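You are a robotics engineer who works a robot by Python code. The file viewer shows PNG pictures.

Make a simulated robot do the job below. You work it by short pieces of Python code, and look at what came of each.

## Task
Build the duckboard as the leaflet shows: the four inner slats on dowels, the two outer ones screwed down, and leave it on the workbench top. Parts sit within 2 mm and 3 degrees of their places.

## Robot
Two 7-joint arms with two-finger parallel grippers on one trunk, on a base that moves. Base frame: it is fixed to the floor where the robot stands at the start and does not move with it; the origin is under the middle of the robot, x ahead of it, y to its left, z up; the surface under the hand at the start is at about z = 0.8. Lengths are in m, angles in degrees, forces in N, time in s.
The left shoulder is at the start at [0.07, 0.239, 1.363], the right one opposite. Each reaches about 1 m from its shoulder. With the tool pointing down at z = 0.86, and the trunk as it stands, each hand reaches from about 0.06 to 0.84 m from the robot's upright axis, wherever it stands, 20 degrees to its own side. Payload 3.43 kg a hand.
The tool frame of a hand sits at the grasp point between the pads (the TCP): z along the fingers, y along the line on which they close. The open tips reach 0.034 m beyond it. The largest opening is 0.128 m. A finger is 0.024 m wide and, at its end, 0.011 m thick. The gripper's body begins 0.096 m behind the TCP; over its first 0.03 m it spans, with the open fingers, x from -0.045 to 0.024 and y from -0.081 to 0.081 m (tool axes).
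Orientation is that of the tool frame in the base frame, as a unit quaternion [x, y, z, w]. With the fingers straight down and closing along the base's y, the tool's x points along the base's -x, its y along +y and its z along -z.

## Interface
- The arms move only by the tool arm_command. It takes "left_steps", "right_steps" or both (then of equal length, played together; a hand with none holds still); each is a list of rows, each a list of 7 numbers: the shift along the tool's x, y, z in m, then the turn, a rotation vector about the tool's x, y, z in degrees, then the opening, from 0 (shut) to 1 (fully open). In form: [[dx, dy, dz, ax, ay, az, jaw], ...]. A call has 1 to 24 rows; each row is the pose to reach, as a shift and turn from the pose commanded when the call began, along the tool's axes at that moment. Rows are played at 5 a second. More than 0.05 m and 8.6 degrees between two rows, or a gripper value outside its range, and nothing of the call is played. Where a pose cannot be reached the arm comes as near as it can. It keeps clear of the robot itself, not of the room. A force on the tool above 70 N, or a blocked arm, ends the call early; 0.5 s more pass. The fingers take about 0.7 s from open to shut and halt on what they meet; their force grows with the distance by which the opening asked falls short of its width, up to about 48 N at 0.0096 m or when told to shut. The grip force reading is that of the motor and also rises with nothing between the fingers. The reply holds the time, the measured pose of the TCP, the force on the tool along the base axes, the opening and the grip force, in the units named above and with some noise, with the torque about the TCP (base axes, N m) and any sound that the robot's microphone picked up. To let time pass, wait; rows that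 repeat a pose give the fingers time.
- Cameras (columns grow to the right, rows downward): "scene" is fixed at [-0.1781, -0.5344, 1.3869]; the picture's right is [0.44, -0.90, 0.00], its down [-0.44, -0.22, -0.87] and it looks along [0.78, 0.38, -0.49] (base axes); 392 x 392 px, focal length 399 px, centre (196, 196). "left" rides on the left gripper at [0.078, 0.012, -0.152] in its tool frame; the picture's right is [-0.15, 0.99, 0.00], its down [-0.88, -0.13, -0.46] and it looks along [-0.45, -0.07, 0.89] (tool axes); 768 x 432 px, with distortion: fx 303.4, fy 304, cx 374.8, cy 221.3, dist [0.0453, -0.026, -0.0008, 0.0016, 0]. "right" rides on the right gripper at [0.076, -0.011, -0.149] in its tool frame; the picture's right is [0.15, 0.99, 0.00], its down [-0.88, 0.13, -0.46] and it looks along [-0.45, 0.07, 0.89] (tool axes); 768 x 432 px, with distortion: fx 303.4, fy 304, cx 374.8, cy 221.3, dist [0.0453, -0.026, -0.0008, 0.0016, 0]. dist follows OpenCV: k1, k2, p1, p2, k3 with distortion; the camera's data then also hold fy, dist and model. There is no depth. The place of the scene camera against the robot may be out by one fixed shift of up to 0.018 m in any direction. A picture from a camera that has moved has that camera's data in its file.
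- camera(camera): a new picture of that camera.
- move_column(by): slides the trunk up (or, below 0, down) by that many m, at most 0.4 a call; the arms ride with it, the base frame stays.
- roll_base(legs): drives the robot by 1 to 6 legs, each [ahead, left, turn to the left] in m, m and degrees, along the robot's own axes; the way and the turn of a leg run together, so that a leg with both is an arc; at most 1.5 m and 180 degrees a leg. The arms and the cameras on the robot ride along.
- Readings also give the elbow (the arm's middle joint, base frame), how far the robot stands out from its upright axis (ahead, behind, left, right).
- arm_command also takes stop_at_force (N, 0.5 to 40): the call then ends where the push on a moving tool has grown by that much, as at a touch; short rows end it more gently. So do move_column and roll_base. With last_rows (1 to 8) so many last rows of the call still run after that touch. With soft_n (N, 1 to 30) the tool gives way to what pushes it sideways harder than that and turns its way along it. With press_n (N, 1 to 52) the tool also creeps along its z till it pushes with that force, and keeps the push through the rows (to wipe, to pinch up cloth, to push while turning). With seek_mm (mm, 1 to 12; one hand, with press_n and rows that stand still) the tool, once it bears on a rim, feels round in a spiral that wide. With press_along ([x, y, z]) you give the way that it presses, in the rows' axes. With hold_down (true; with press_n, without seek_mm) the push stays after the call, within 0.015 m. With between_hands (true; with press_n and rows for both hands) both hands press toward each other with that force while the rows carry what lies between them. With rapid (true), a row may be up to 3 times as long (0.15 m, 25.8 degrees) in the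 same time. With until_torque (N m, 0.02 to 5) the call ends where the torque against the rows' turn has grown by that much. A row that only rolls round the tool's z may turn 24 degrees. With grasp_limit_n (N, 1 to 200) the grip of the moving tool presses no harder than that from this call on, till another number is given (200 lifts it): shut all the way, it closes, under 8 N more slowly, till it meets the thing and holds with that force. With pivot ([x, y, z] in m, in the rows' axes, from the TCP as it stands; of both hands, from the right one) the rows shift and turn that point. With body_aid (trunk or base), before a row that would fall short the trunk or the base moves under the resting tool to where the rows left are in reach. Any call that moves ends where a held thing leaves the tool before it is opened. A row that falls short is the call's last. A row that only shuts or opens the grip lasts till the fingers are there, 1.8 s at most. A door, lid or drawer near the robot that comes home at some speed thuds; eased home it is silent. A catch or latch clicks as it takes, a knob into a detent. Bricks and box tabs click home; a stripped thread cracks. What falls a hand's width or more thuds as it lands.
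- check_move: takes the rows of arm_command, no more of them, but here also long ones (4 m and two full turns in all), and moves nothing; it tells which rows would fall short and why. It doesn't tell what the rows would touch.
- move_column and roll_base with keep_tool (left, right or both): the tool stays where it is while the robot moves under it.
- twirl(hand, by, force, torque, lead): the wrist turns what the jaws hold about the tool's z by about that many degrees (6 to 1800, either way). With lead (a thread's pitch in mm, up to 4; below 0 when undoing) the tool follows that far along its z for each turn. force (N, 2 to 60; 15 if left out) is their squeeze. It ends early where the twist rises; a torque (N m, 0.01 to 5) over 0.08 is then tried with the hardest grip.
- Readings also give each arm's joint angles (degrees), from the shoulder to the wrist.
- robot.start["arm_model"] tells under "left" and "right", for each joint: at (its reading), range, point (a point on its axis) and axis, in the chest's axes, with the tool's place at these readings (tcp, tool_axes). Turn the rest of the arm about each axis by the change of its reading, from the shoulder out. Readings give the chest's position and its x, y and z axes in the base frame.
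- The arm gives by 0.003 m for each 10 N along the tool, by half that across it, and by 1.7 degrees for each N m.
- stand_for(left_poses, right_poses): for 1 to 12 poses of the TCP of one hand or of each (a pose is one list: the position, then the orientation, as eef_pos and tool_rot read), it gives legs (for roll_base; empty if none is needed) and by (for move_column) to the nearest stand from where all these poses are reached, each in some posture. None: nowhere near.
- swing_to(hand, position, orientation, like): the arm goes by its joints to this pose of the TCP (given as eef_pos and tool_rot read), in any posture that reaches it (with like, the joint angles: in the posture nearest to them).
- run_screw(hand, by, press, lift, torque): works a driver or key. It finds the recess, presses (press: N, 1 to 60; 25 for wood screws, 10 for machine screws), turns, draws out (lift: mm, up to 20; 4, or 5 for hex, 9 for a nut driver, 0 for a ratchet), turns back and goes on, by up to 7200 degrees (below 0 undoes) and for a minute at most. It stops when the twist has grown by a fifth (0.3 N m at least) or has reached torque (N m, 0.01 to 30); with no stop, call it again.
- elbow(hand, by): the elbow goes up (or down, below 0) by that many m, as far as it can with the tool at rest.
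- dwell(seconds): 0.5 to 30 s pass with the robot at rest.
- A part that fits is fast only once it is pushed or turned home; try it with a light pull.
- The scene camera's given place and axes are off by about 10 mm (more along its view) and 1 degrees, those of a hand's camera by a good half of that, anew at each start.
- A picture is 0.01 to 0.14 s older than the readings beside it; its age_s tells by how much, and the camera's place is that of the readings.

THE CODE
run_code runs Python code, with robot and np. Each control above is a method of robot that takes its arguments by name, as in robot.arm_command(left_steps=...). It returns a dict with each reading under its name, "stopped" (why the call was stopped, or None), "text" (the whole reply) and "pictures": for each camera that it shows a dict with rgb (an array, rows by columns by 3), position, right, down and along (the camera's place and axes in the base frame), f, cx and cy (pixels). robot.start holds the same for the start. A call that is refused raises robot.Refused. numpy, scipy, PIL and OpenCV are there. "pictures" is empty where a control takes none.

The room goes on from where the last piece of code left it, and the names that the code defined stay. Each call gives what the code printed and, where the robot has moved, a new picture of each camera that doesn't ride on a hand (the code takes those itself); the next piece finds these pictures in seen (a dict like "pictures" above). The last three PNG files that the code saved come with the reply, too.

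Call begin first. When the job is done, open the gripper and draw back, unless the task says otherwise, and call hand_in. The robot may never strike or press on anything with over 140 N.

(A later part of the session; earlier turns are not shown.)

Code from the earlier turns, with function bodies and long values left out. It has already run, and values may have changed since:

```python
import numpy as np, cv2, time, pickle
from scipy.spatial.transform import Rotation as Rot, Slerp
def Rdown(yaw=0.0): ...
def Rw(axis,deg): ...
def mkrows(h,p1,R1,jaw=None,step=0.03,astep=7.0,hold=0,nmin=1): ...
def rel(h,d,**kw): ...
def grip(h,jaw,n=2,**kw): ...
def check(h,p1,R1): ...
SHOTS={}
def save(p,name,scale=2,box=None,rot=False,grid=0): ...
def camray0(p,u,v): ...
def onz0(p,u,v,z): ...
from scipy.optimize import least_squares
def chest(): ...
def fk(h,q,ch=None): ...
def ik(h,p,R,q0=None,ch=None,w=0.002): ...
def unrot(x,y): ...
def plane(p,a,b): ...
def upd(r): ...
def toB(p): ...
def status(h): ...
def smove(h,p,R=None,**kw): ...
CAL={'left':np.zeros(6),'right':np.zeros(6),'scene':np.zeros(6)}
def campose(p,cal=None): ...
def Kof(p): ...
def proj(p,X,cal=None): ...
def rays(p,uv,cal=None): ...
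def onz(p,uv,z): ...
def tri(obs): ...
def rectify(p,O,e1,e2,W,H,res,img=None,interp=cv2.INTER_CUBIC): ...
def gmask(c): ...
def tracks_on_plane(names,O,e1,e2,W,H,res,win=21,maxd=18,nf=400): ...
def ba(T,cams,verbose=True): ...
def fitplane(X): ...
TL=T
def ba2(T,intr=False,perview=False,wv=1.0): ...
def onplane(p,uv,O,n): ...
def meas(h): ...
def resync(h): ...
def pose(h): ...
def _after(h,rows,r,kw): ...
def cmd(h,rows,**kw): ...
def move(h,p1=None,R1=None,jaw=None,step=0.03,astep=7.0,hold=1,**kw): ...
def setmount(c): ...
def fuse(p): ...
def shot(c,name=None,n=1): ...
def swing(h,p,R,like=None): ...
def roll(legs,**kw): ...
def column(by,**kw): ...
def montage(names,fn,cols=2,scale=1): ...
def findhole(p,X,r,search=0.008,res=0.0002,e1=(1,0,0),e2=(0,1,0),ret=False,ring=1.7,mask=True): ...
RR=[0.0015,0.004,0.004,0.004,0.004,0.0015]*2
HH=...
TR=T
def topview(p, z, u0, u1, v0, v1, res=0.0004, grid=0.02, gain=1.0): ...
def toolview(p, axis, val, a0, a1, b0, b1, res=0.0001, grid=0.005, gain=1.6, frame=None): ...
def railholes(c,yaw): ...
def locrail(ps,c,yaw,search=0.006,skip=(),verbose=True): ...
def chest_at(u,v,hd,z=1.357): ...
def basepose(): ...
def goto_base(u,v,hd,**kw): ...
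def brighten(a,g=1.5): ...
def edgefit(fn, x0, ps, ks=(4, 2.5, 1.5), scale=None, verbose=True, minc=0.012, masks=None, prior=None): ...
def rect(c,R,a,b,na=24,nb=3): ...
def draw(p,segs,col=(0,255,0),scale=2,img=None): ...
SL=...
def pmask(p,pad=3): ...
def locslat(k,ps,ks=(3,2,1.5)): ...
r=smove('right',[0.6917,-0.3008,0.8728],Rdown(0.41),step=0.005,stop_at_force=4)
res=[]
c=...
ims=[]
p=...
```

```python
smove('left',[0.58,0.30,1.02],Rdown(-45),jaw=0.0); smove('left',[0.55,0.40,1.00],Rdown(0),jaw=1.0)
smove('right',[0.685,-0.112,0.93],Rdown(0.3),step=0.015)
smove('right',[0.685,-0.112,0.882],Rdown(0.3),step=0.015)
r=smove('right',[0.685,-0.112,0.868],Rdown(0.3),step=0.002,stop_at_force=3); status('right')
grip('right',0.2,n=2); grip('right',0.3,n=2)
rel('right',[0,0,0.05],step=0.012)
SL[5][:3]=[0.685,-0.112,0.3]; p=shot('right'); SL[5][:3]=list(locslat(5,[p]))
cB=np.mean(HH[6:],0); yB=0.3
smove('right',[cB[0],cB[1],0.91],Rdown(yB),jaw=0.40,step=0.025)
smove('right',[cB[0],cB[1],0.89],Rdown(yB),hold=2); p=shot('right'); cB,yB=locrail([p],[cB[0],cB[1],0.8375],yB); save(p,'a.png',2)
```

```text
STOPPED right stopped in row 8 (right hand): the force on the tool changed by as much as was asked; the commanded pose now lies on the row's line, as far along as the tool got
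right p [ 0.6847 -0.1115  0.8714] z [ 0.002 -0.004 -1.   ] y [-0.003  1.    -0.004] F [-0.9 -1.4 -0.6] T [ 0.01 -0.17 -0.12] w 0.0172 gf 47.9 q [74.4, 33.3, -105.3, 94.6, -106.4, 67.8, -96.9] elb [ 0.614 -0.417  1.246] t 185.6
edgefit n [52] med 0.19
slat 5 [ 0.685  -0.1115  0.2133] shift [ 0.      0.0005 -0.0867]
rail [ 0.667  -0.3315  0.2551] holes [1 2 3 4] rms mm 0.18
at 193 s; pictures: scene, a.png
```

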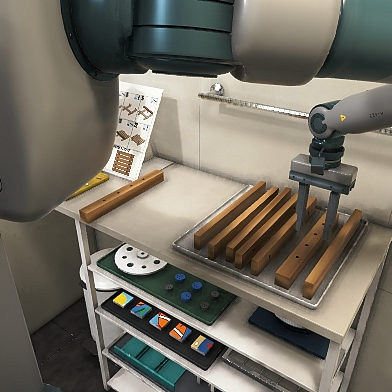

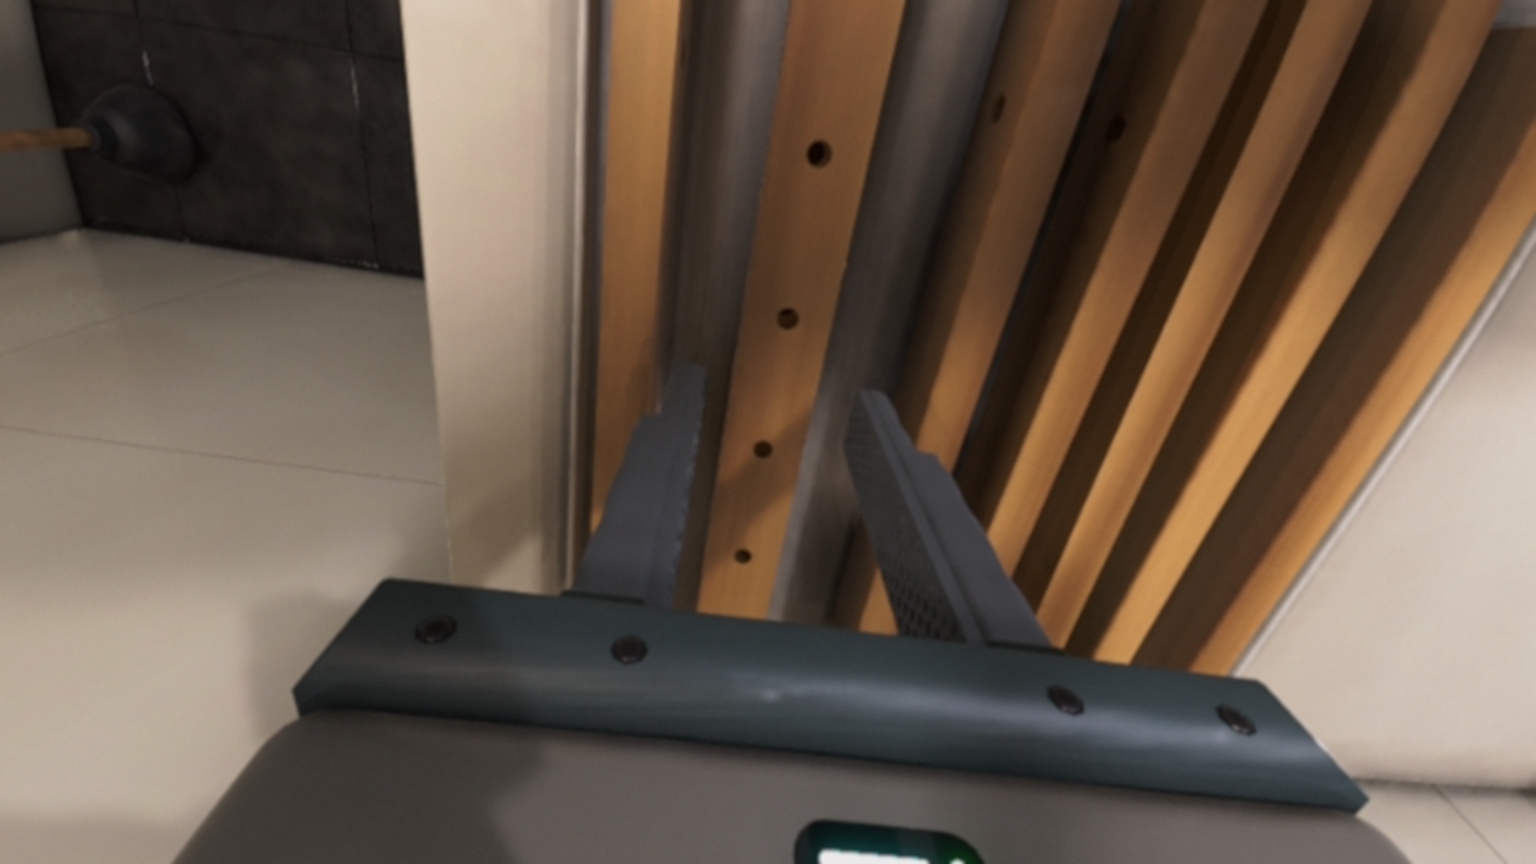

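```python
r=smove('right',[cB[0],cB[1],0.8545],Rdown(yB),step=0.01,stop_at_force=5); status('right')
assert not r['stopped']
grip('right',0.0,n=3); status('right')
rel('right',[0,0,0.065],step=0.012)
smove('right',[0.6014,-0.0255,0.915],Rdown(0.2),step=0.025)
smove('right',[0.6014,-0.0255,0.858],Rdown(0.2),step=0.015)
r=smove('right',[0.6014,-0.0255,0.846],Rdown(0.2),step=0.002,stop_at_force=3); status('right')
grip('right',0.36,n=3)
rel('right',[0,0,0.06],step=0.015)
p=shot('right','railB1'); save(p,'a.png',2)
cR,yR=locrail([p],[0.6014,-0.0255,0.8325],0.2)
```

```text
right p [ 0.667  -0.3314  0.8542] z [-0.001 -0.001 -1.   ] y [-0.005  1.    -0.001] F [-0.3  1.  -0.1] T [ 0.01 -0.01 -0.02] w 0.0512 gf 0.1 q [73.1, 59.1, -109.5, 104.6, -109.4, 60.1, -110.9] elb [ 0.532 -0.59   1.268] t 195.3
right p [ 0.667  -0.3314  0.8542] z [-0.001 -0.001 -1.   ] y [-0.005  1.    -0.001] F [ 0.4 -0.4 -0.5] T [-0.07 -0.39 -0.11] w 0.0311 gf 47.5 q [73.1, 59.0, -109.5, 104.4, -109.2, 60.1, -111.2] elb [ 0.535 -0.589  1.274] t 196.4
right p [ 0.6015 -0.0255  0.8464] z [ 0.    -0.001 -1.   ] y [-0.005  1.    -0.001] F [-1.4  0.8 -1. ] T [0.03 0.15 0.03] w 0.031 gf 47.8 q [71.5, 22.9, -106.3, 98.2, -111.6, 70.2, -81.5] elb [ 0.617 -0.34   1.215] t 204.6
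rail [ 0.6001 -0.0259  0.1921] holes [1 2 3 4] rms mm 0.37
at 208 s; pictures: scene, a.png
```

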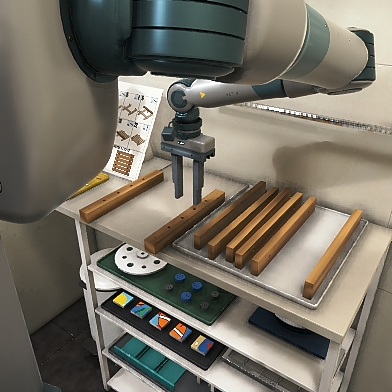

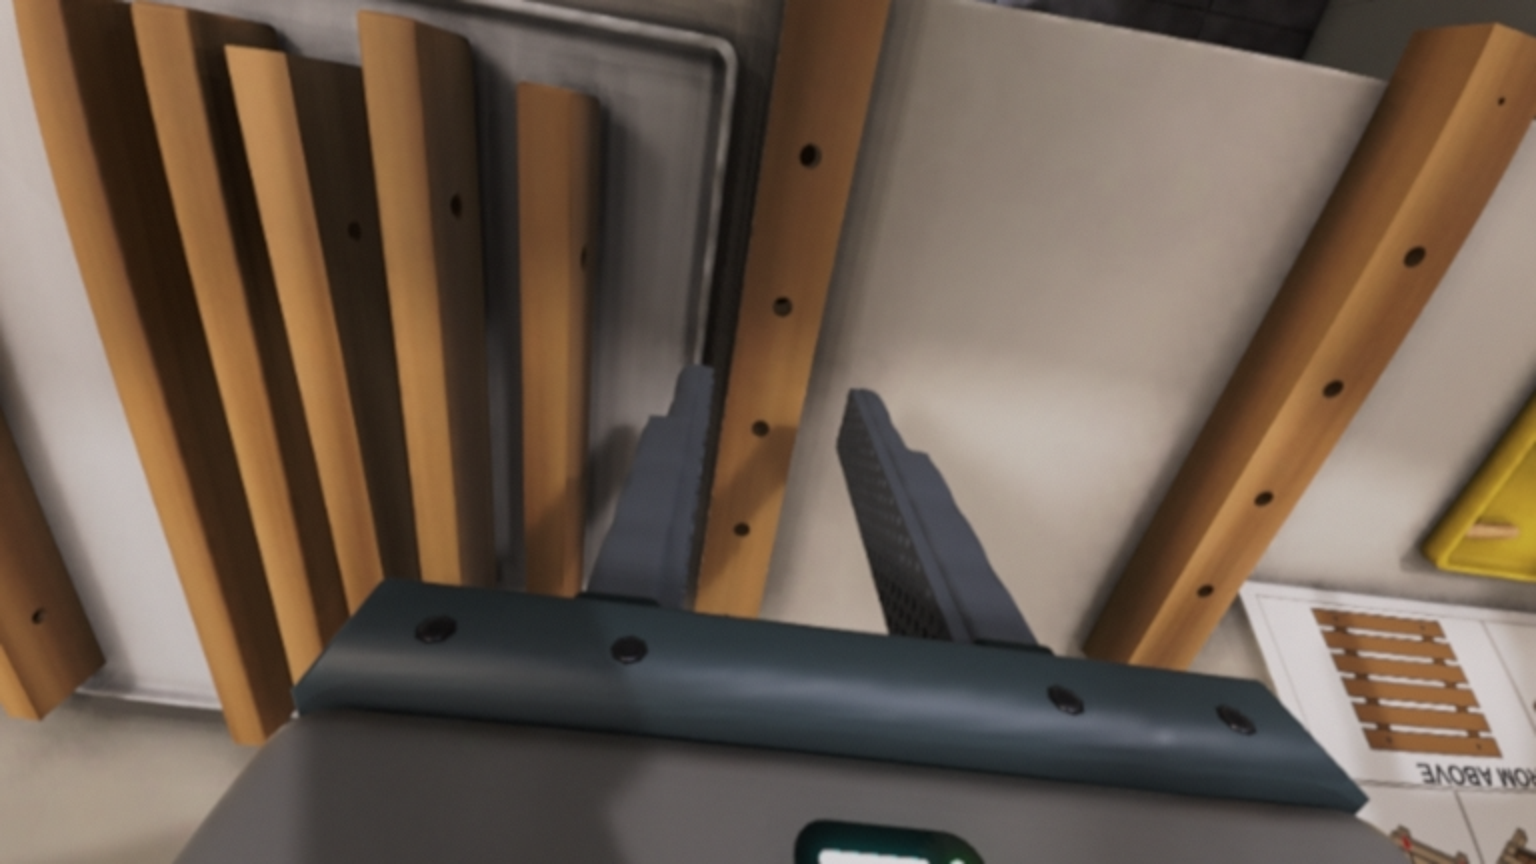

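```python
def Rypr(yaw,pit=0,rol=0): return Rw('z',yaw)*Rw('y',pit)*Rw('x',rol)*Rdown(0)
views=[([0.56,0.09,0.93],0,0,0),([0.62,0.09,0.91],0,10,0),([0.60,0.08,0.95],50,0,0),([0.60,0.10,0.96],80,10,0),([0.52,0.09,0.90],0,-25,0),([0.60,0.04,0.95],-50,0,0),([0.60,0.04,0.97],-90,10,0),([0.60,-0.03,0.90],-90,0,0),([0.60,0.0,0.95],-130,0,0)]
for i,(p,yaw,pit,rol) in enumerate(views):
    try:
        smove('right',p,Rypr(yaw,pit,rol),jaw=0.0,hold=2); shot('right','jr%d'%i)
    except Exception as e: print(i,e)
smove('right',[0.58,-0.12,0.99],Rdown(-60)); smove('right',[0.58,-0.25,1.0],Rdown(0)); status('right')
views=[([0.57,0.22,0.93],0,0,0),([0.56,0.09,0.93],0,0,0),([0.62,0.09,0.91],0,10,0),([0.58,0.12,0.95],50,0,0),([0.58,0.16,0.96],90,10,0),([0.52,0.09,0.90],0,-25,0),([0.60,0.06,0.95],-50,0,0),([0.60,0.05,0.97],-90,10,0),([0.60,0.0,0.91],-90,-10,0),([0.60,0.06,0.95],-130,0,0)]
for i,(p,yaw,pit,rol) in enumerate(views):
    try:
        smove('left',p,Rypr(yaw,pit,rol),jaw=0.0,hold=2); shot('left','jl%d'%i)
    except Exception as e: print(i,e)
status('left')
```

```text
right p [ 0.5797 -0.2498  1.    ] z [ 0.001  0.    -1.   ] y [-0.  1.  0.] F [-0.5  0.1  0.2] T [-0.01  0.03  0.  ] w 0.0 gf 35.5 q [68.7, 58.8, -84.3, 130.3, -106.8, 87.4, -91.5] elb [ 0.532 -0.586  1.26 ] t 235.2
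left p [0.5997 0.0602 0.9501] z [-0.001 -0.    -1.   ] y [ 0.766 -0.642 -0.   ] F [ 0.8 -0.2  0.7] T [-0.01  0.01 -0.02] w 0.0 gf 36.0 q [78.8, 16.8, -100.3, 97.4, 77.3, -78.2, -63.9] elb [0.433 0.348 1.264] t 259.7
at 260 s; pictures: scene
```

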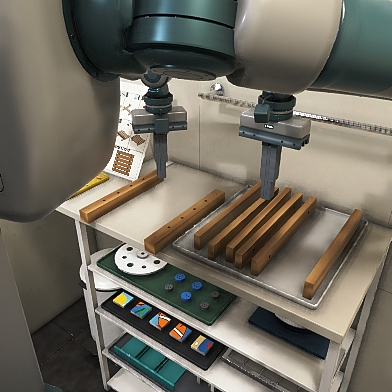

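```python
src14=r'''
def findhole2(p,X,r,search=0.004,**kw):
    Y,mx=findhole(p,X,r,search=search,ring=1.5 if r>0.002 else 2.5,mask=False,**kw)
    if mx>0:
        if 'pm' not in p: p['pm']=pmask(p,pad=6)
        uv=proj(p,Y)
        if not p['pm'][int(uv[1]),int(uv[0])]: mx=0
    return Y,mx
def locrail(ps,c,yaw,search=0.006,skip=(),verbose=True):
    Hs=railholes(c,yaw); A=[];I=[]
    for p in ps:
        for i,X in enumerate(Hs):
            if i in skip: continue
            big=0<i<5
            Y,mx=findhole2(p,X,0.004 if big else 0.0015,search=search if big else min(search,0.004))
            if mx>0.88: A.append(Y); I.append(i)
    if len(set(I))<2: raise Exception('rail not found %s'%I)
    A=np.array(A); I=np.array(I)
    s=least_squares(lambda x:(railholes([x[0],x[1],c[2]],x[2])[I]-A)[:,:2].ravel()*1000,[c[0],c[1],yaw],loss='soft_l1',f_scale=0.4)
    if verbose: print('rail',s.x.round(4),'holes',I,'rms mm',np.sqrt(np.mean(s.fun**2)).round(2))
    return np.array([s.x[0],s.x[1],c[2]]),s.x[2]
'''
open('lib14.py','w').write(src14); exec(src14)
nj=[n for n in SHOTS if n[:2] in('jr','jl')]+['railB1']
H2=list(railholes([0.6002,0.2049,0.8325],0.29))+list(railholes([0.6001,-0.0259,0.8325],0.19))
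TJ=[]
for X,r in zip(H2,RR):
    t=[]
    for n in nj:
        Y,mx=findhole2(SHOTS[n],X,r)
        if mx>0.9: t.append((n,proj(SHOTS[n],Y)))
    TJ.append(t)
print([len(t) for t in TJ])
for c_ in('left','right'):
    Xs=[tri([(SHOTS[n],uv) for n,uv in t if SHOTS[n]['cam']==c_])[0] for t in TJ if sum(SHOTS[n]['cam']==c_ for n,_ in t)>2]; print(c_); print(np.array(Xs))
CAL0={k:v.copy() for k,v in CAL.items()}
X=ba(TJ+TR+TL[::12],['left','right']); print(X[:12]); print(np.linalg.norm(X[:6]-X[6:12],axis=1))
```

```text
[14, 13, 11, 10, 12, 5, 13, 15, 16, 16, 16, 9]
left
[[ 0.4669  0.2055  0.8314]
 [ 0.5205  0.2055  0.8314]
 [ 0.5742  0.2058  0.831 ]
 [ 0.6281  0.2058  0.8314]
 [ 0.6816  0.2055  0.8316]
 [ 0.4676 -0.0245  0.8313]
 [ 0.5213 -0.0243  0.8318]
 [ 0.5749 -0.0244  0.8315]
 [ 0.6288 -0.0247  0.8313]
 [ 0.6825 -0.0246  0.8314]
 [ 0.7374 -0.0255  0.8291]]
right
[[ 0.4659  0.2049  0.8305]
 [ 0.5195  0.2045  0.8314]
 [ 0.573   0.2048  0.8312]
 [ 0.6268  0.205   0.8313]
 [ 0.6808  0.2055  0.831 ]
 [ 0.7356  0.2065  0.8292]
 [ 0.4676 -0.0251  0.8309]
 [ 0.521  -0.0253  0.8304]
 [ 0.5747 -0.0252  0.8302]
 [ 0.6284 -0.025   0.8304]
 [ 0.6825 -0.0249  0.83  ]
 [ 0.7379 -0.0249  0.8275]]
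L0 8 med err 0.53 bias [-0.08 -0.43]
R0 11 med err 0.37 bias [0.16 0.34]
cl0 9 med err 0.63 bias [ 0.59 -0.32]
cl1 6 med err 0.6 bias [-0.02  0.54]
cl2 6 med err 0.4 bias [-0.26 -0.24]
cl3 10 med err 0.31 bias [ 0.13 -0.16]
cl4 9 med err 0.73 bias [0.06 0.59]
cl5 8 med err 0.7 bias [0.46 0.51]
cl6 7 med err 0.76 bias [-0.73 -0.05]
cl7 11 med err 0.28 bias [0.22 0.03]
cr0 8 med err 0.33 bias [-0.05 -0.28]
cr1 7 med err 0.55 bias [ 0.06 -0.55]
cr10 7 med err 0.5 bias [-0.44  0.26]
cr11 7 med err 0.69 bias [-0.67  0.02]
cr2 8 med err 1.32 bias [ 0.25 -1.3 ]
cr3 9 med err 0.27 bias [0.04 0.24]
cr4 9 med err 0.57 bias [0.37 0.09]
cr5 4 med err 0.38 bias [0.09 0.35]
cr6 5 med err 0.72 bias [ 0.44 -0.28]
cr7 5 med err 1.33 bias [-1.02 -0.91]
cr8 9 med err 0.62 bias [0.15 0.32]
cr9 7 med err 0.33 bias [0.17 0.17]
jl0 6 med err 0.75 bias [ 0.31 -0.71]
jl1 10 med err 0.6 bias [-0.59 -0.03]
jl2 9 med err 0.39 bias [0.28 0.2 ]
jl3 7 med err 0.59 bias [-0.32  0.41]
jl4 4 med err 0.38 bias [0.32 0.13]
jl5 10 med err 0.44 bias [ 0.04 -0.34]
jl6 6 med err 0.7 bias [-0.33  0.54]
jl7 7 med err 0.44 bias [-0.17 -0.03]
jl8 5 med err 0.2 bias [-0.18 -0.11]
jl9 8 med err 0.35 bias [0.12 0.33]
jr0 10 med err 0.82 bias [ 0.79 -0.23]
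jr1 9 med err 0.44 bias [-0.41  0.03]
jr2 7 med err 0.25 bias [0.11 0.1 ]
jr3 9 med err 0.53 bias [-0.27 -0.17]
jr4 10 med err 0.37 bias [0.06 0.04]
jr5 6 med err 0.46 bias [-0.39 -0.25]
jr6 6 med err 0.53 bias [-0.1   0.42]
jr7 6 med err 0.53 bias [ 0.5  -0.01]
jr8 6 med err 0.21 bias [0.05 0.05]
leaf2 14 med err 0.43 bias [0.34 0.17]
leaf3 7 med err 0.33 bias [ 0.18 -0.27]
leaf4 16 med err 0.94 bias [-0.82 -0.44]
railB1 9 med err 0.96 bias [0.39 0.71]
left [  4.8638  -2.4512 -10.094 ] [ 0.1528  0.1412 -0.4445]
right [-11.1809  -2.0809 -18.0302] [ 0.0813  0.4339 -0.1752]
[[ 0.4669  0.2052  0.832 ]
 [ 0.5206  0.2051  0.8322]
 [ 0.5741  0.2052  0.832 ]
 [ 0.628   0.2051  0.8322]
 [ 0.6815  0.205   0.8324]
 [ 0.7347  0.2047  0.8332]
 [ 0.4676 -0.0248  0.8322]
 [ 0.5212 -0.025   0.832 ]
 [ 0.5748 -0.025   0.832 ]
 [ 0.6284 -0.0249  0.8321]
 [ 0.6822 -0.0249  0.8319]
 [ 0.7363 -0.0248  0.8313]]
[0.23   0.2301 0.2301 0.23   0.2299 0.2295]
at 260 s; pictures: none, as the robot has not moved
```

```python
cL,yL=np.array([0.6010,0.2051,0.832]),-0.05; cR,yR=np.array([0.6017,-0.0249,0.832]),0.0
smove('left',[0.58,0.25,0.95],Rypr(-50),jaw=1.0)
smove('left',[0.60,0.42,0.90],Rypr(0,12),jaw=1.0,hold=2); shot('left','y0',n=3); status('left')
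smove('left',[0.56,0.42,0.90],Rypr(0,0),jaw=1.0,hold=2); shot('left','y1',n=3)
smove('left',[0.58,0.42,0.90],Rypr(70,10),jaw=1.0,hold=2); shot('left','y2',n=3); status('left')
for n,f in zip(['y0','y1','y2'],'abc'): save(topview(SHOTS[n],0.808,0.47,0.69,0.32,0.56,res=0.00022,grid=0.01),f+'.png',1)
```

```text
left p [0.6004 0.4206 0.9013] z [-0.207 -0.    -0.978] y [-0.002  1.     0.   ] F [1.1 0.5 0.8] T [ 0.01  0.04 -0.04] w 0.1277 gf 0.2 q [72.1, 37.6, -91.8, 66.5, 84.4, -84.0, 13.0] elb [0.325 0.462 1.238] t 265.5
left p [0.5803 0.4204 0.8994] z [-0.06  -0.162 -0.985] y [-0.94   0.342  0.001] F [-0.3  0.5 -0.4] T [-0.01  0.02  0.  ] w 0.1277 gf 0.0 q [67.2, 45.8, -85.0, 74.6, 87.6, -76.4, 80.2] elb [0.268 0.497 1.23 ] t 270.3
at 270 s; pictures: scene, a.png, b.png, c.png
```

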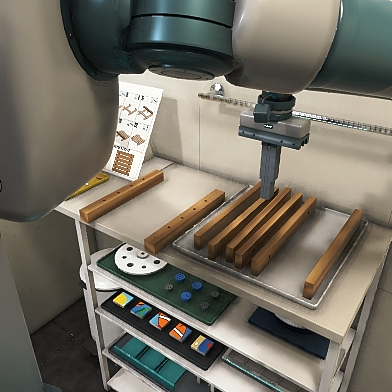

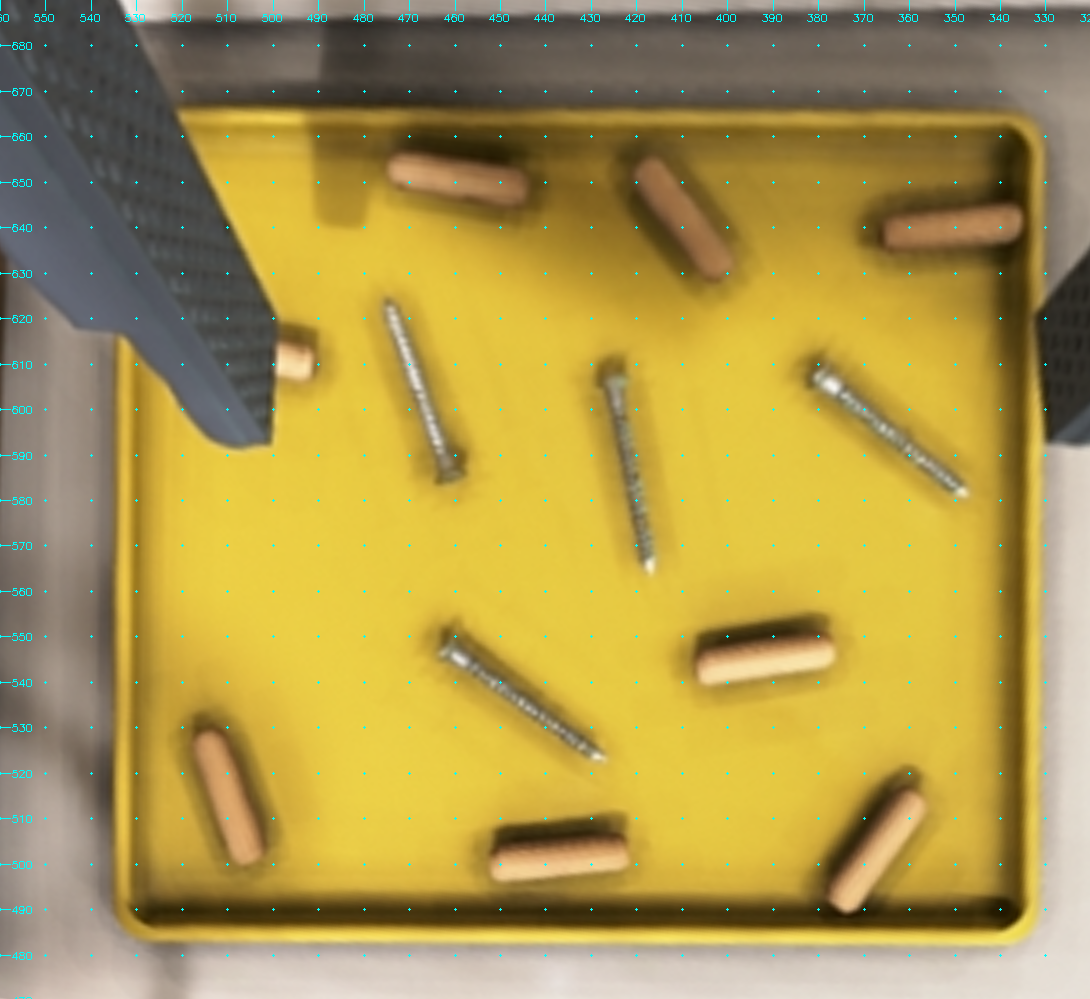

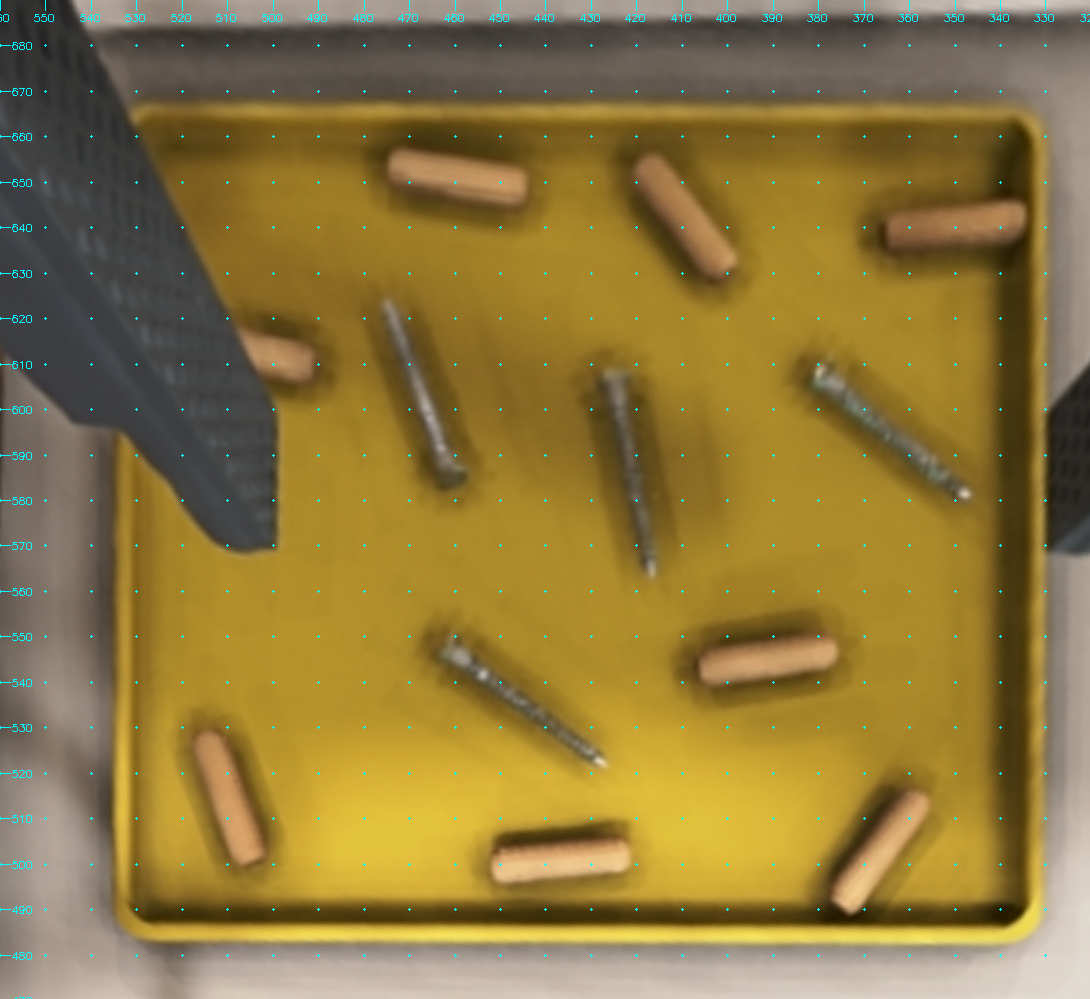

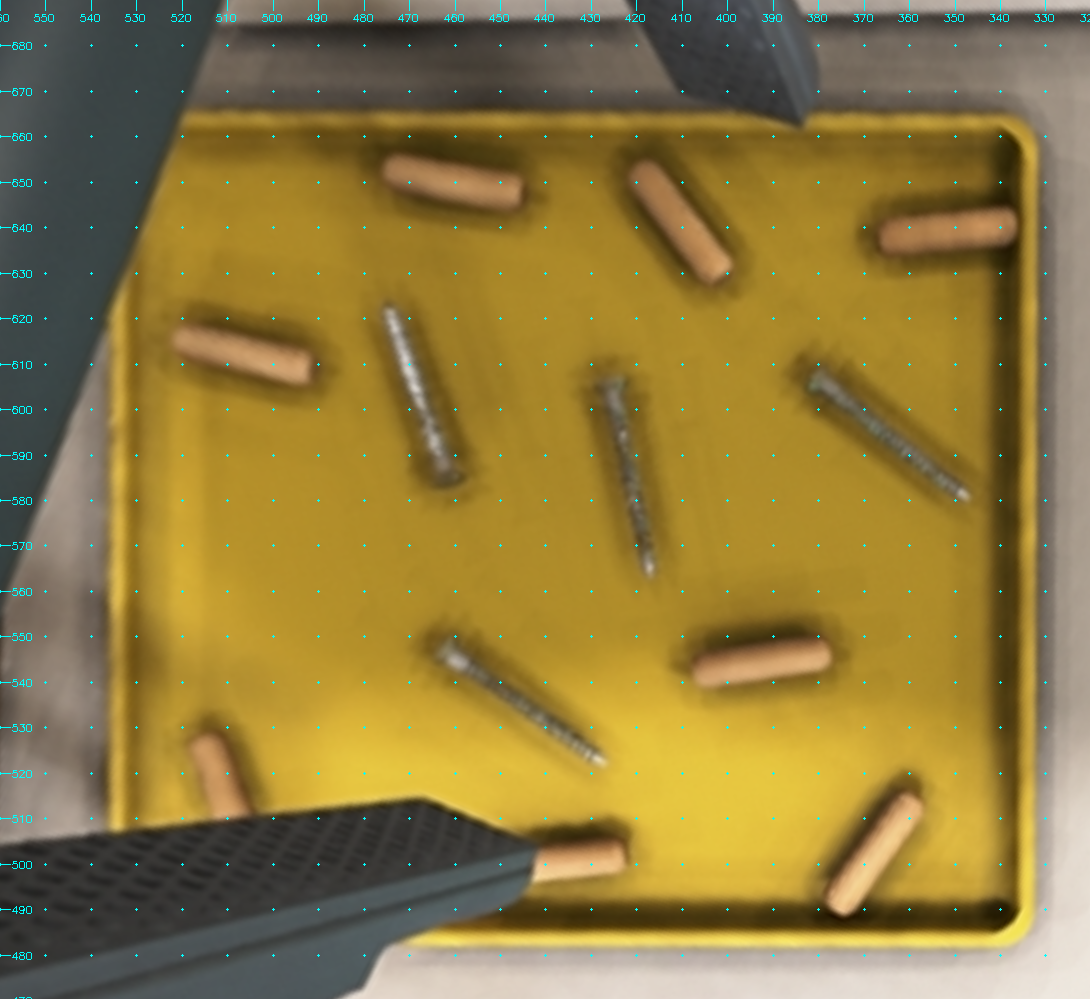

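```python
src15=r'''
def locdowel(p,c,z=0.8085,win=0.028,ret=False):
    res=0.0002; N=int(2*win/res); O=np.array([c[0]-win,c[1]-win,z])
    im,X=rectify(p,O,[1,0,0],[0,1,0],N,N,res); f=cv2.GaussianBlur(im.astype(np.float32),(0,0),1.5)+1
    pm,_=rectify(p,O,[1,0,0],[0,1,0],N,N,res,img=pmask(p,1),interp=cv2.INTER_NEAREST)
    m=((f[...,2]/f[...,1]>0.52)&(f[...,0]/f[...,1]>1.1)&(f[...,0]>90)&(pm>0)).astype(np.uint8)
    m=cv2.morphologyEx(m,cv2.MORPH_OPEN,cv2.getStructuringElement(cv2.MORPH_ELLIPSE,(21,21)))
    n,lab,st,cen=cv2.connectedComponentsWithStats(m); best=None
    for i in range(1,n):
        P=X[lab==i][:,:2]; mu=P.mean(0)
        if not 1.3e-4<len(P)*res*res<3.4e-4: continue
        if best is None or np.linalg.norm(mu-c[:2])<best[0]: best=(np.linalg.norm(mu-c[:2]),P,mu)
    if best is None: return None
    _,P,mu=best; d=np.linalg.svd(P-mu,full_matrices=False)[2][0]; t=(P-mu)@d; w=(P-mu)@[-d[1],d[0]]
    mu=mu+d*(t.max()+t.min())/2
    return np.r_[mu,np.degrees(np.arctan2(d[1],d[0]))%180,t.max()-t.min(),w.max()-w.min()]
'''
open('lib15.py','w').write(src15); exec(src15)
DW={1:(0.545,0.3915),2:(0.5013,0.437),3:(0.503,0.3665),4:(0.515,0.5095),5:(0.612,0.507),6:(0.651,0.459),7:(0.642,0.409),8:(0.640,0.351)}
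for k,c_ in DW.items():
    print(k,[locdowel(SHOTS[n],np.array(c_)) for n in['y0','y1','y2']])
RLh=Rw('x',-45)*Rdown(90); RRh=Rw('x',45)*Rdown(0)
print(RLh.as_matrix().T,RRh.as_matrix().T)
for P in ([0.58,0.14,0.93],[0.56,0.10,0.95]):
    print(ik('left',np.array(P),RLh)[:3],ik('left',np.array(P),RLh)[3][3]); print(ik('right',np.array(P),RRh)[:3],ik('right',np.array(P),RRh)[3][3])
```

```text
1 [array([  0.5454,   0.3919, 100.8933,   0.0308,   0.0087]), array([ 0.5448,  0.3913, 98.2758,  0.0307,  0.0082]), array([ 0.5444,  0.3925, 98.6122,  0.0304,  0.008 ])]
2 [array([ 0.501 ,  0.4371, 95.6747,  0.0305,  0.0083]), array([ 0.5006,  0.4368, 95.3148,  0.0307,  0.0081]), None]
3 [array([  0.5029,   0.3673, 144.4391,   0.0309,   0.0085]), array([  0.503 ,   0.3667, 144.2729,   0.031 ,   0.0083]), array([  0.5023,   0.3679, 144.8236,   0.0311,   0.0082])]
4 [array([ 0.5147,  0.5097, 19.7254,  0.0305,  0.0082]), array([ 0.5145,  0.5098, 19.8296,  0.0304,  0.0078]), None]
5 [None, None, array([ 0.6122,  0.5064, 76.2513,  0.0316,  0.0078])]
6 [array([ 0.6507,  0.4595, 80.2064,  0.0311,  0.0085]), array([ 0.6506,  0.4595, 79.8269,  0.031 ,  0.0091]), array([ 0.6498,  0.4604, 79.4797,  0.0311,  0.0082])]
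7 [array([ 0.642 ,  0.41  , 37.2082,  0.0306,  0.0084]), array([ 0.642 ,  0.4097, 37.2375,  0.0315,  0.0085]), array([ 0.6411,  0.4105, 37.6274,  0.0312,  0.0081])]
8 [array([ 0.6398,  0.3505, 94.9576,  0.0305,  0.0087]), array([ 0.64  ,  0.3499, 96.1104,  0.0307,  0.0092]), array([ 0.639 ,  0.3515, 95.7144,  0.0301,  0.0083])]
[[-0.     -0.7071  0.7071]
 [-1.      0.     -0.    ]
 [ 0.     -0.7071 -0.7071]] [[-1.      0.      0.    ]
 [ 0.      0.7071  0.7071]
 [ 0.      0.7071 -0.7071]]
(array([ 56.643 ,  38.4452, -76.9608,  88.347 , 107.6509, -61.3189, 107.0889]), np.float64(2.74977950164359e-06), np.float64(0.001375660395570024)) [0.2841 0.4563 1.1636]
(array([  50.3568,   23.6266,  -76.6633,  101.6238, -125.7904,   47.7898,  -90.2553]), np.float64(4.558821299487561e-06), np.float64(0.0015167168085769556)) [ 0.5524 -0.3639  1.0997]
(array([ 57.4661,  38.6153, -78.3524,  96.6864, 103.7484, -58.1899, 116.0666]), np.float64(4.094441829619302e-06), np.float64(0.0021055705048390228)) [0.2855 0.4577 1.1676]
(array([  49.3919,   29.054 ,  -75.6924,  110.7984, -127.5713,   50.3147,  -86.64  ]), np.float64(3.5570020523994305e-06), np.float64(0.0017507458140831767)) [ 0.5486 -0.4047  1.1048]
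at 270 s; pictures: none, as the robot has not moved
```

```python
src16=r'''
def xdir(yaw): return np.array([-np.cos(np.radians(yaw)),-np.sin(np.radians(yaw)),0])
def look_dowel(k,yaw):
    c=np.array(DW[k][:2]); e=xdir(yaw)
    smove('left',np.r_[c-0.02*e[:2],0.875],Rdown(yaw),jaw=0.4,hold=2)
    p=shot('left'); d=locdowel(p,c); print('dowel',k,d)
    if d is None: save(p,'a.png',2); raise Exception('no dowel')
    DW[k]=d[:3]; return d[:2],yaw+((d[2]-yaw+90)%180-90),p
'''
open('lib16.py','w').write(src16); exec(src16)
c_,yaw,p=look_dowel(1,98.6)
g=np.r_[c_,0]-0.013*xdir(yaw)
smove('left',g+[0,0,0.852],Rdown(yaw),jaw=0.14,step=0.012,hold=2)
r=smove('left',g+[0,0,0.833],Rdown(yaw),step=0.0015,stop_at_force=2.5); status('left')
p=shot('left','d1pre'); save(p,'a.png',4,box=(250,80,520,280))
```

```text
dowel 1 [ 0.5438  0.3932 98.7039  0.031   0.008 ]
STOPPED left stopped in row 11 (left hand): the force on the tool changed by as much as was asked; the commanded pose now lies on the row's line, as far along as the tool got
left p [0.542  0.4059 0.8395] z [ 0.004  0.005 -1.   ] y [-0.988 -0.155 -0.004] F [ 0.1 -0.4  0.4] T [ 0.02 -0.02  0.04] w 0.0175 gf 0.1 q [62.4, 48.4, -89.7, 86.5, 71.8, -68.7, 123.3] elb [0.242 0.502 1.212] t 276.0
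at 276 s; pictures: scene, a.png
```

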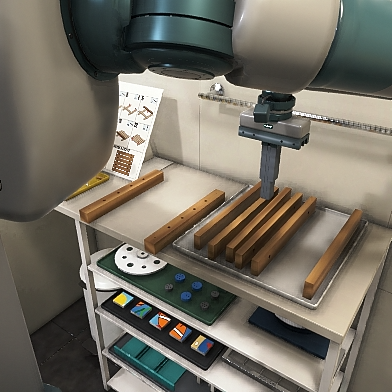

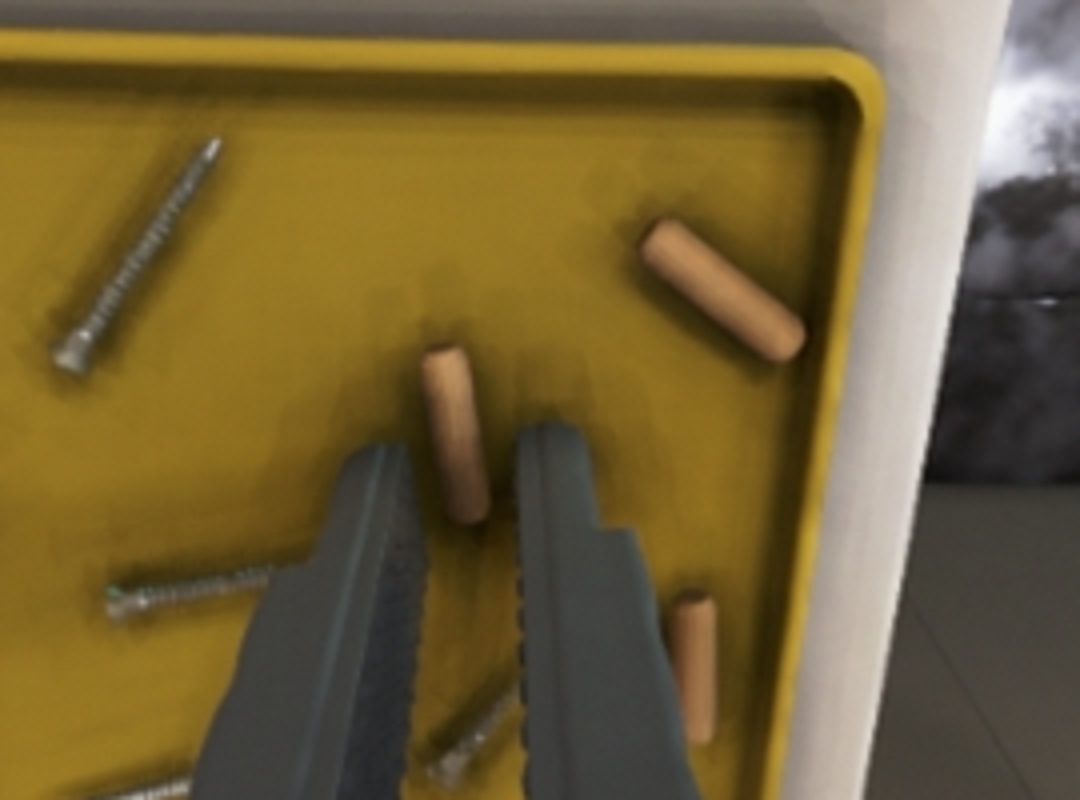

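```python
grip('left',0.0,n=3,grasp_limit_n=25); status('left')
rel('left',[0,0,0.06],step=0.015)
p=shot('left','d1held'); status('left')
a=toolview(p,2,0.030,-0.015,0.035,-0.02,0.02,gain=1.2)
HP=np.array([0.57,0.13,0.92])   # dowel centre at hand-over
RLh=Rw('x',-45)*Rdown(90); RRh=Rw('x',45)*Rdown(0)
PL=HP-RLh.apply([0.013,0,0.030])
smove('left',[0.56,0.30,0.94],Rdown(90))
smove('left',PL,RLh,hold=2); status('left')
p=shot('left','d1ho'); b=toolview(p,2,0.030,-0.015,0.035,-0.02,0.02,gain=1.2)
save(np.hstack([a,b]),'a.png',1)
PR=HP-RRh.apply([0,0,0.034+0.015+0.03])
smove('right',[0.57,-0.10,1.0],Rypr(0,0,20),jaw=0.16)
smove('right',PR,RRh,hold=2); status('right')
p=shot('right','d1hor'); save(p,'b.png',4,box=(250,80,520,280))
```

```text
left p [0.542  0.4059 0.8395] z [ 0.004  0.005 -1.   ] y [-0.988 -0.155 -0.004] F [ 1.  -0.6 -1. ] T [ 0.01  0.02 -0.01] w 0.0065 gf 26.8 q [62.4, 48.4, -89.7, 86.4, 71.8, -68.8, 123.3] elb [0.242 0.502 1.212] t 277.6
left p [0.5417 0.4058 0.8993] z [ 0.003  0.004 -1.   ] y [-0.988 -0.155 -0.003] F [ 0.4 -0.2 -0.1] T [-0.01 -0.    0.02] w 0.0065 gf 26.8 q [66.2, 51.2, -87.4, 92.2, 73.8, -74.6, 124.7] elb [0.229 0.516 1.237] t 279.8
left p [0.5692 0.1613 0.9326] z [ 0.002 -0.709 -0.706] y [-1.    -0.002 -0.   ] F [ 0.4 -0.5 -0.6] T [0.01 0.05 0.  ] w 0.0065 gf 26.8 q [54.5, 41.4, -73.6, 90.3, 107.3, -63.3, 106.2] elb [0.262 0.471 1.161] t 283.2
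right p [0.5702 0.0736 0.9757] z [ 0.001  0.707 -0.707] y [0.    0.707 0.707] F [ 0.6  0.9 -0.4] T [0.05 0.04 0.  ] w 0.0199 gf 0.1 q [52.3, 33.4, -75.9, 115.3, -125.1, 50.7, -85.2] elb [ 0.555 -0.433  1.126] t 287.3
at 288 s; pictures: scene, a.png, b.png
```

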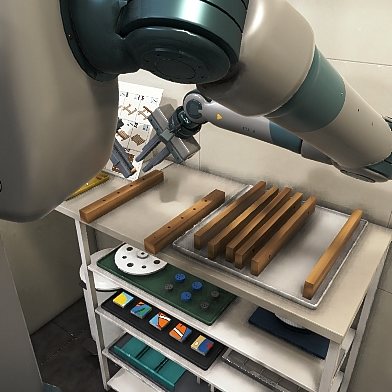

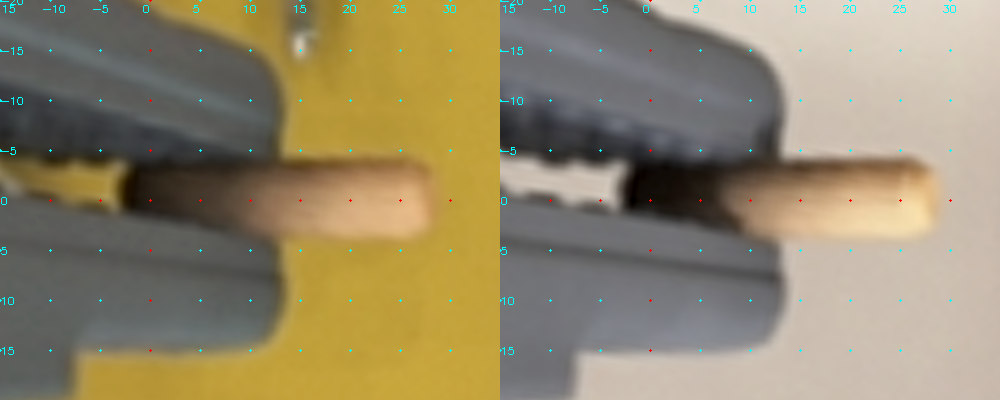

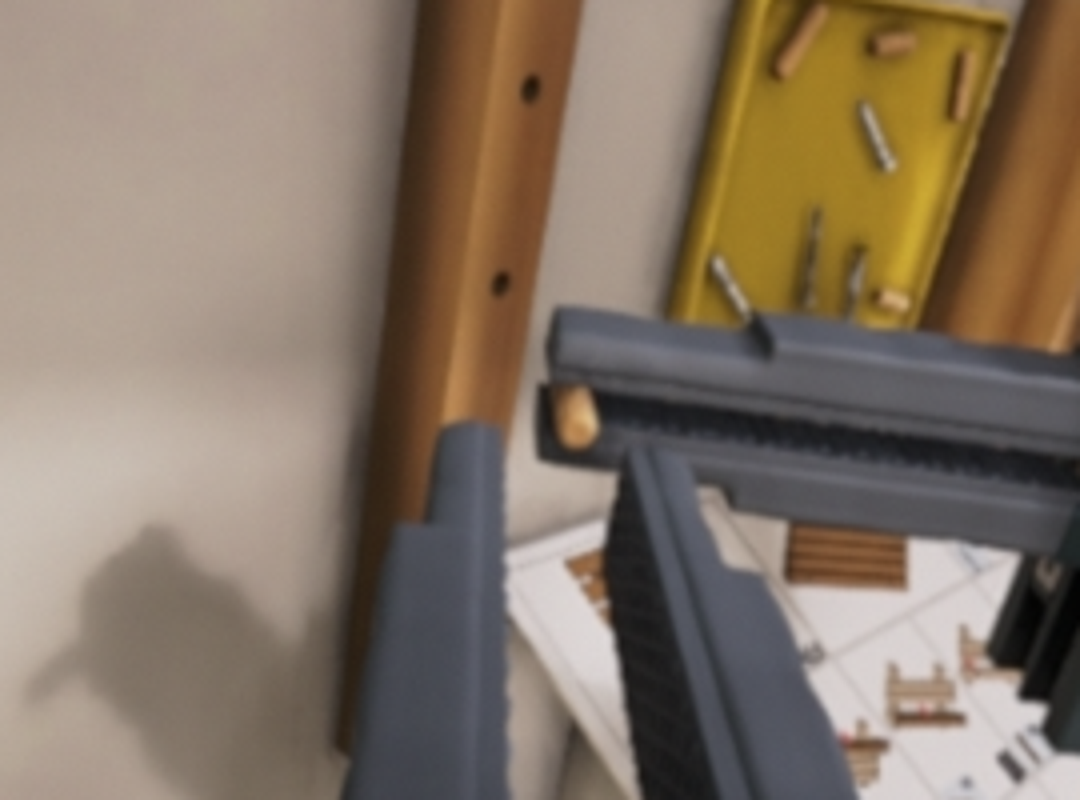

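```python
DX=0.004
PR=HP-RRh.apply([DX,0,0.034+0.0015])
print(check('right',PR,RRh))
r=smove('right',PR,RRh,step=0.008,stop_at_force=3); status('right')
p=shot('right','d1hor2'); a=toolview(p,0,DX,-0.02,0.02,0.005,0.06,gain=1.2)
p=shot('left'); b=toolview(p,2,0.030,-0.015,0.04,-0.02,0.02,gain=1.2)
save(np.hstack([a,np.rot90(b)]),'a.png',1.3)
```

```text
every row is in reach
right p [0.5737 0.105  0.9449] z [ 0.001  0.706 -0.708] y [0.001 0.708 0.706] F [ 0.1 -0.2  0.6] T [-0.01 -0.02 -0.01] w 0.0199 gf 0.1 q [50.9, 28.8, -77.1, 109.0, -126.9, 48.7, -86.8] elb [ 0.557 -0.4    1.11 ] t 290.0
at 291 s; pictures: scene, a.png
```

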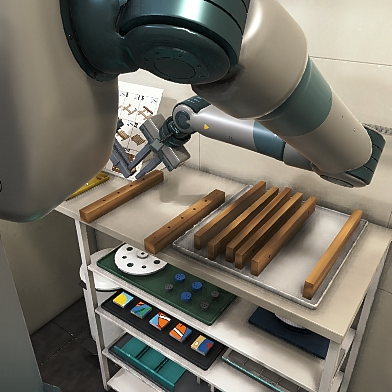

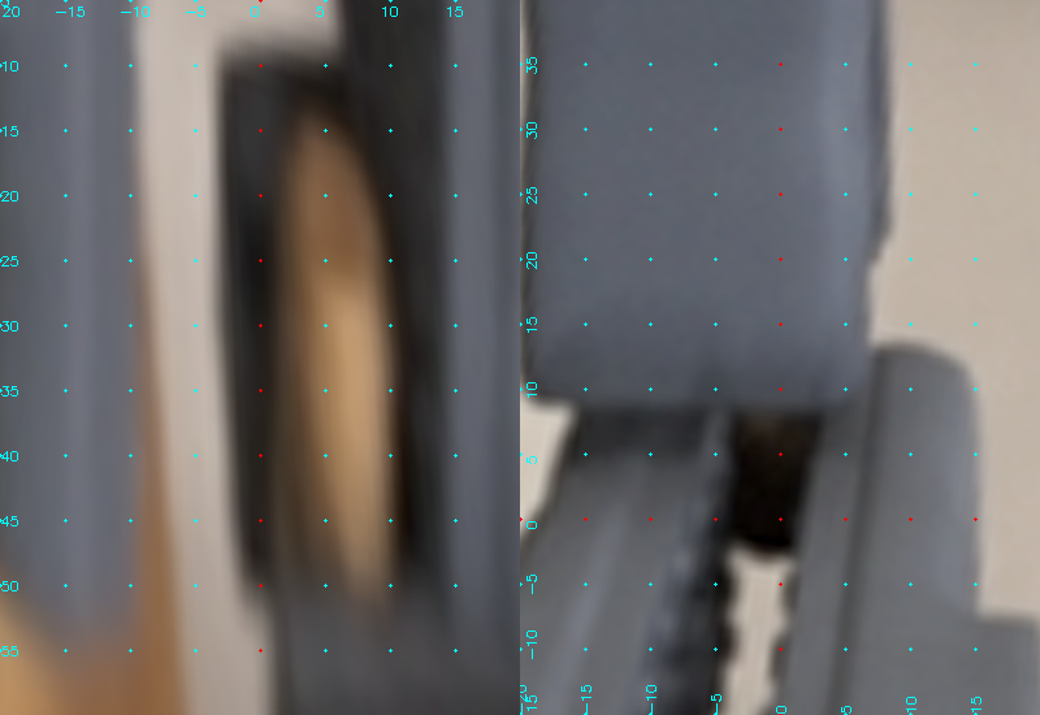

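```python
smove('right',HP-RRh.apply([DX,0,0.034+0.045]),RRh,step=0.015)
Rs=RRh*Rot.from_euler('y',-25,degrees=True)
print(Rs.apply([0,0,1]))
smove('right',HP-Rs.apply([0.03,0,0.06]),Rs,jaw=0.6,hold=2); p=shot('right','d1side',n=3); status('right')
fr=pose('left')
ims=[toolview(q,1,0.0,-0.02,0.04,0.01,0.05,gain=1.2,frame=fr) for q in (SHOTS['d1hor'],p)]
save(np.hstack(ims),'a.png',1.2); save(p,'b.png',4,box=(250,40,520,240))
```

```text
[ 0.4226  0.6409 -0.6409]
move off by 0.0018 1.6
right p [0.5721 0.0823 0.9677] z [ 0.415  0.644 -0.643] y [-0.001  0.707  0.707] F [-0.1 -0.7  0.7] T [0.02 0.   0.02] w 0.0771 gf 0.0 q [27.3, 21.3, -55.9, 123.0, -164.2, 71.7, -84.7] elb [ 0.442 -0.385  0.997] t 294.5
at 294 s; pictures: scene, a.png, b.png
```

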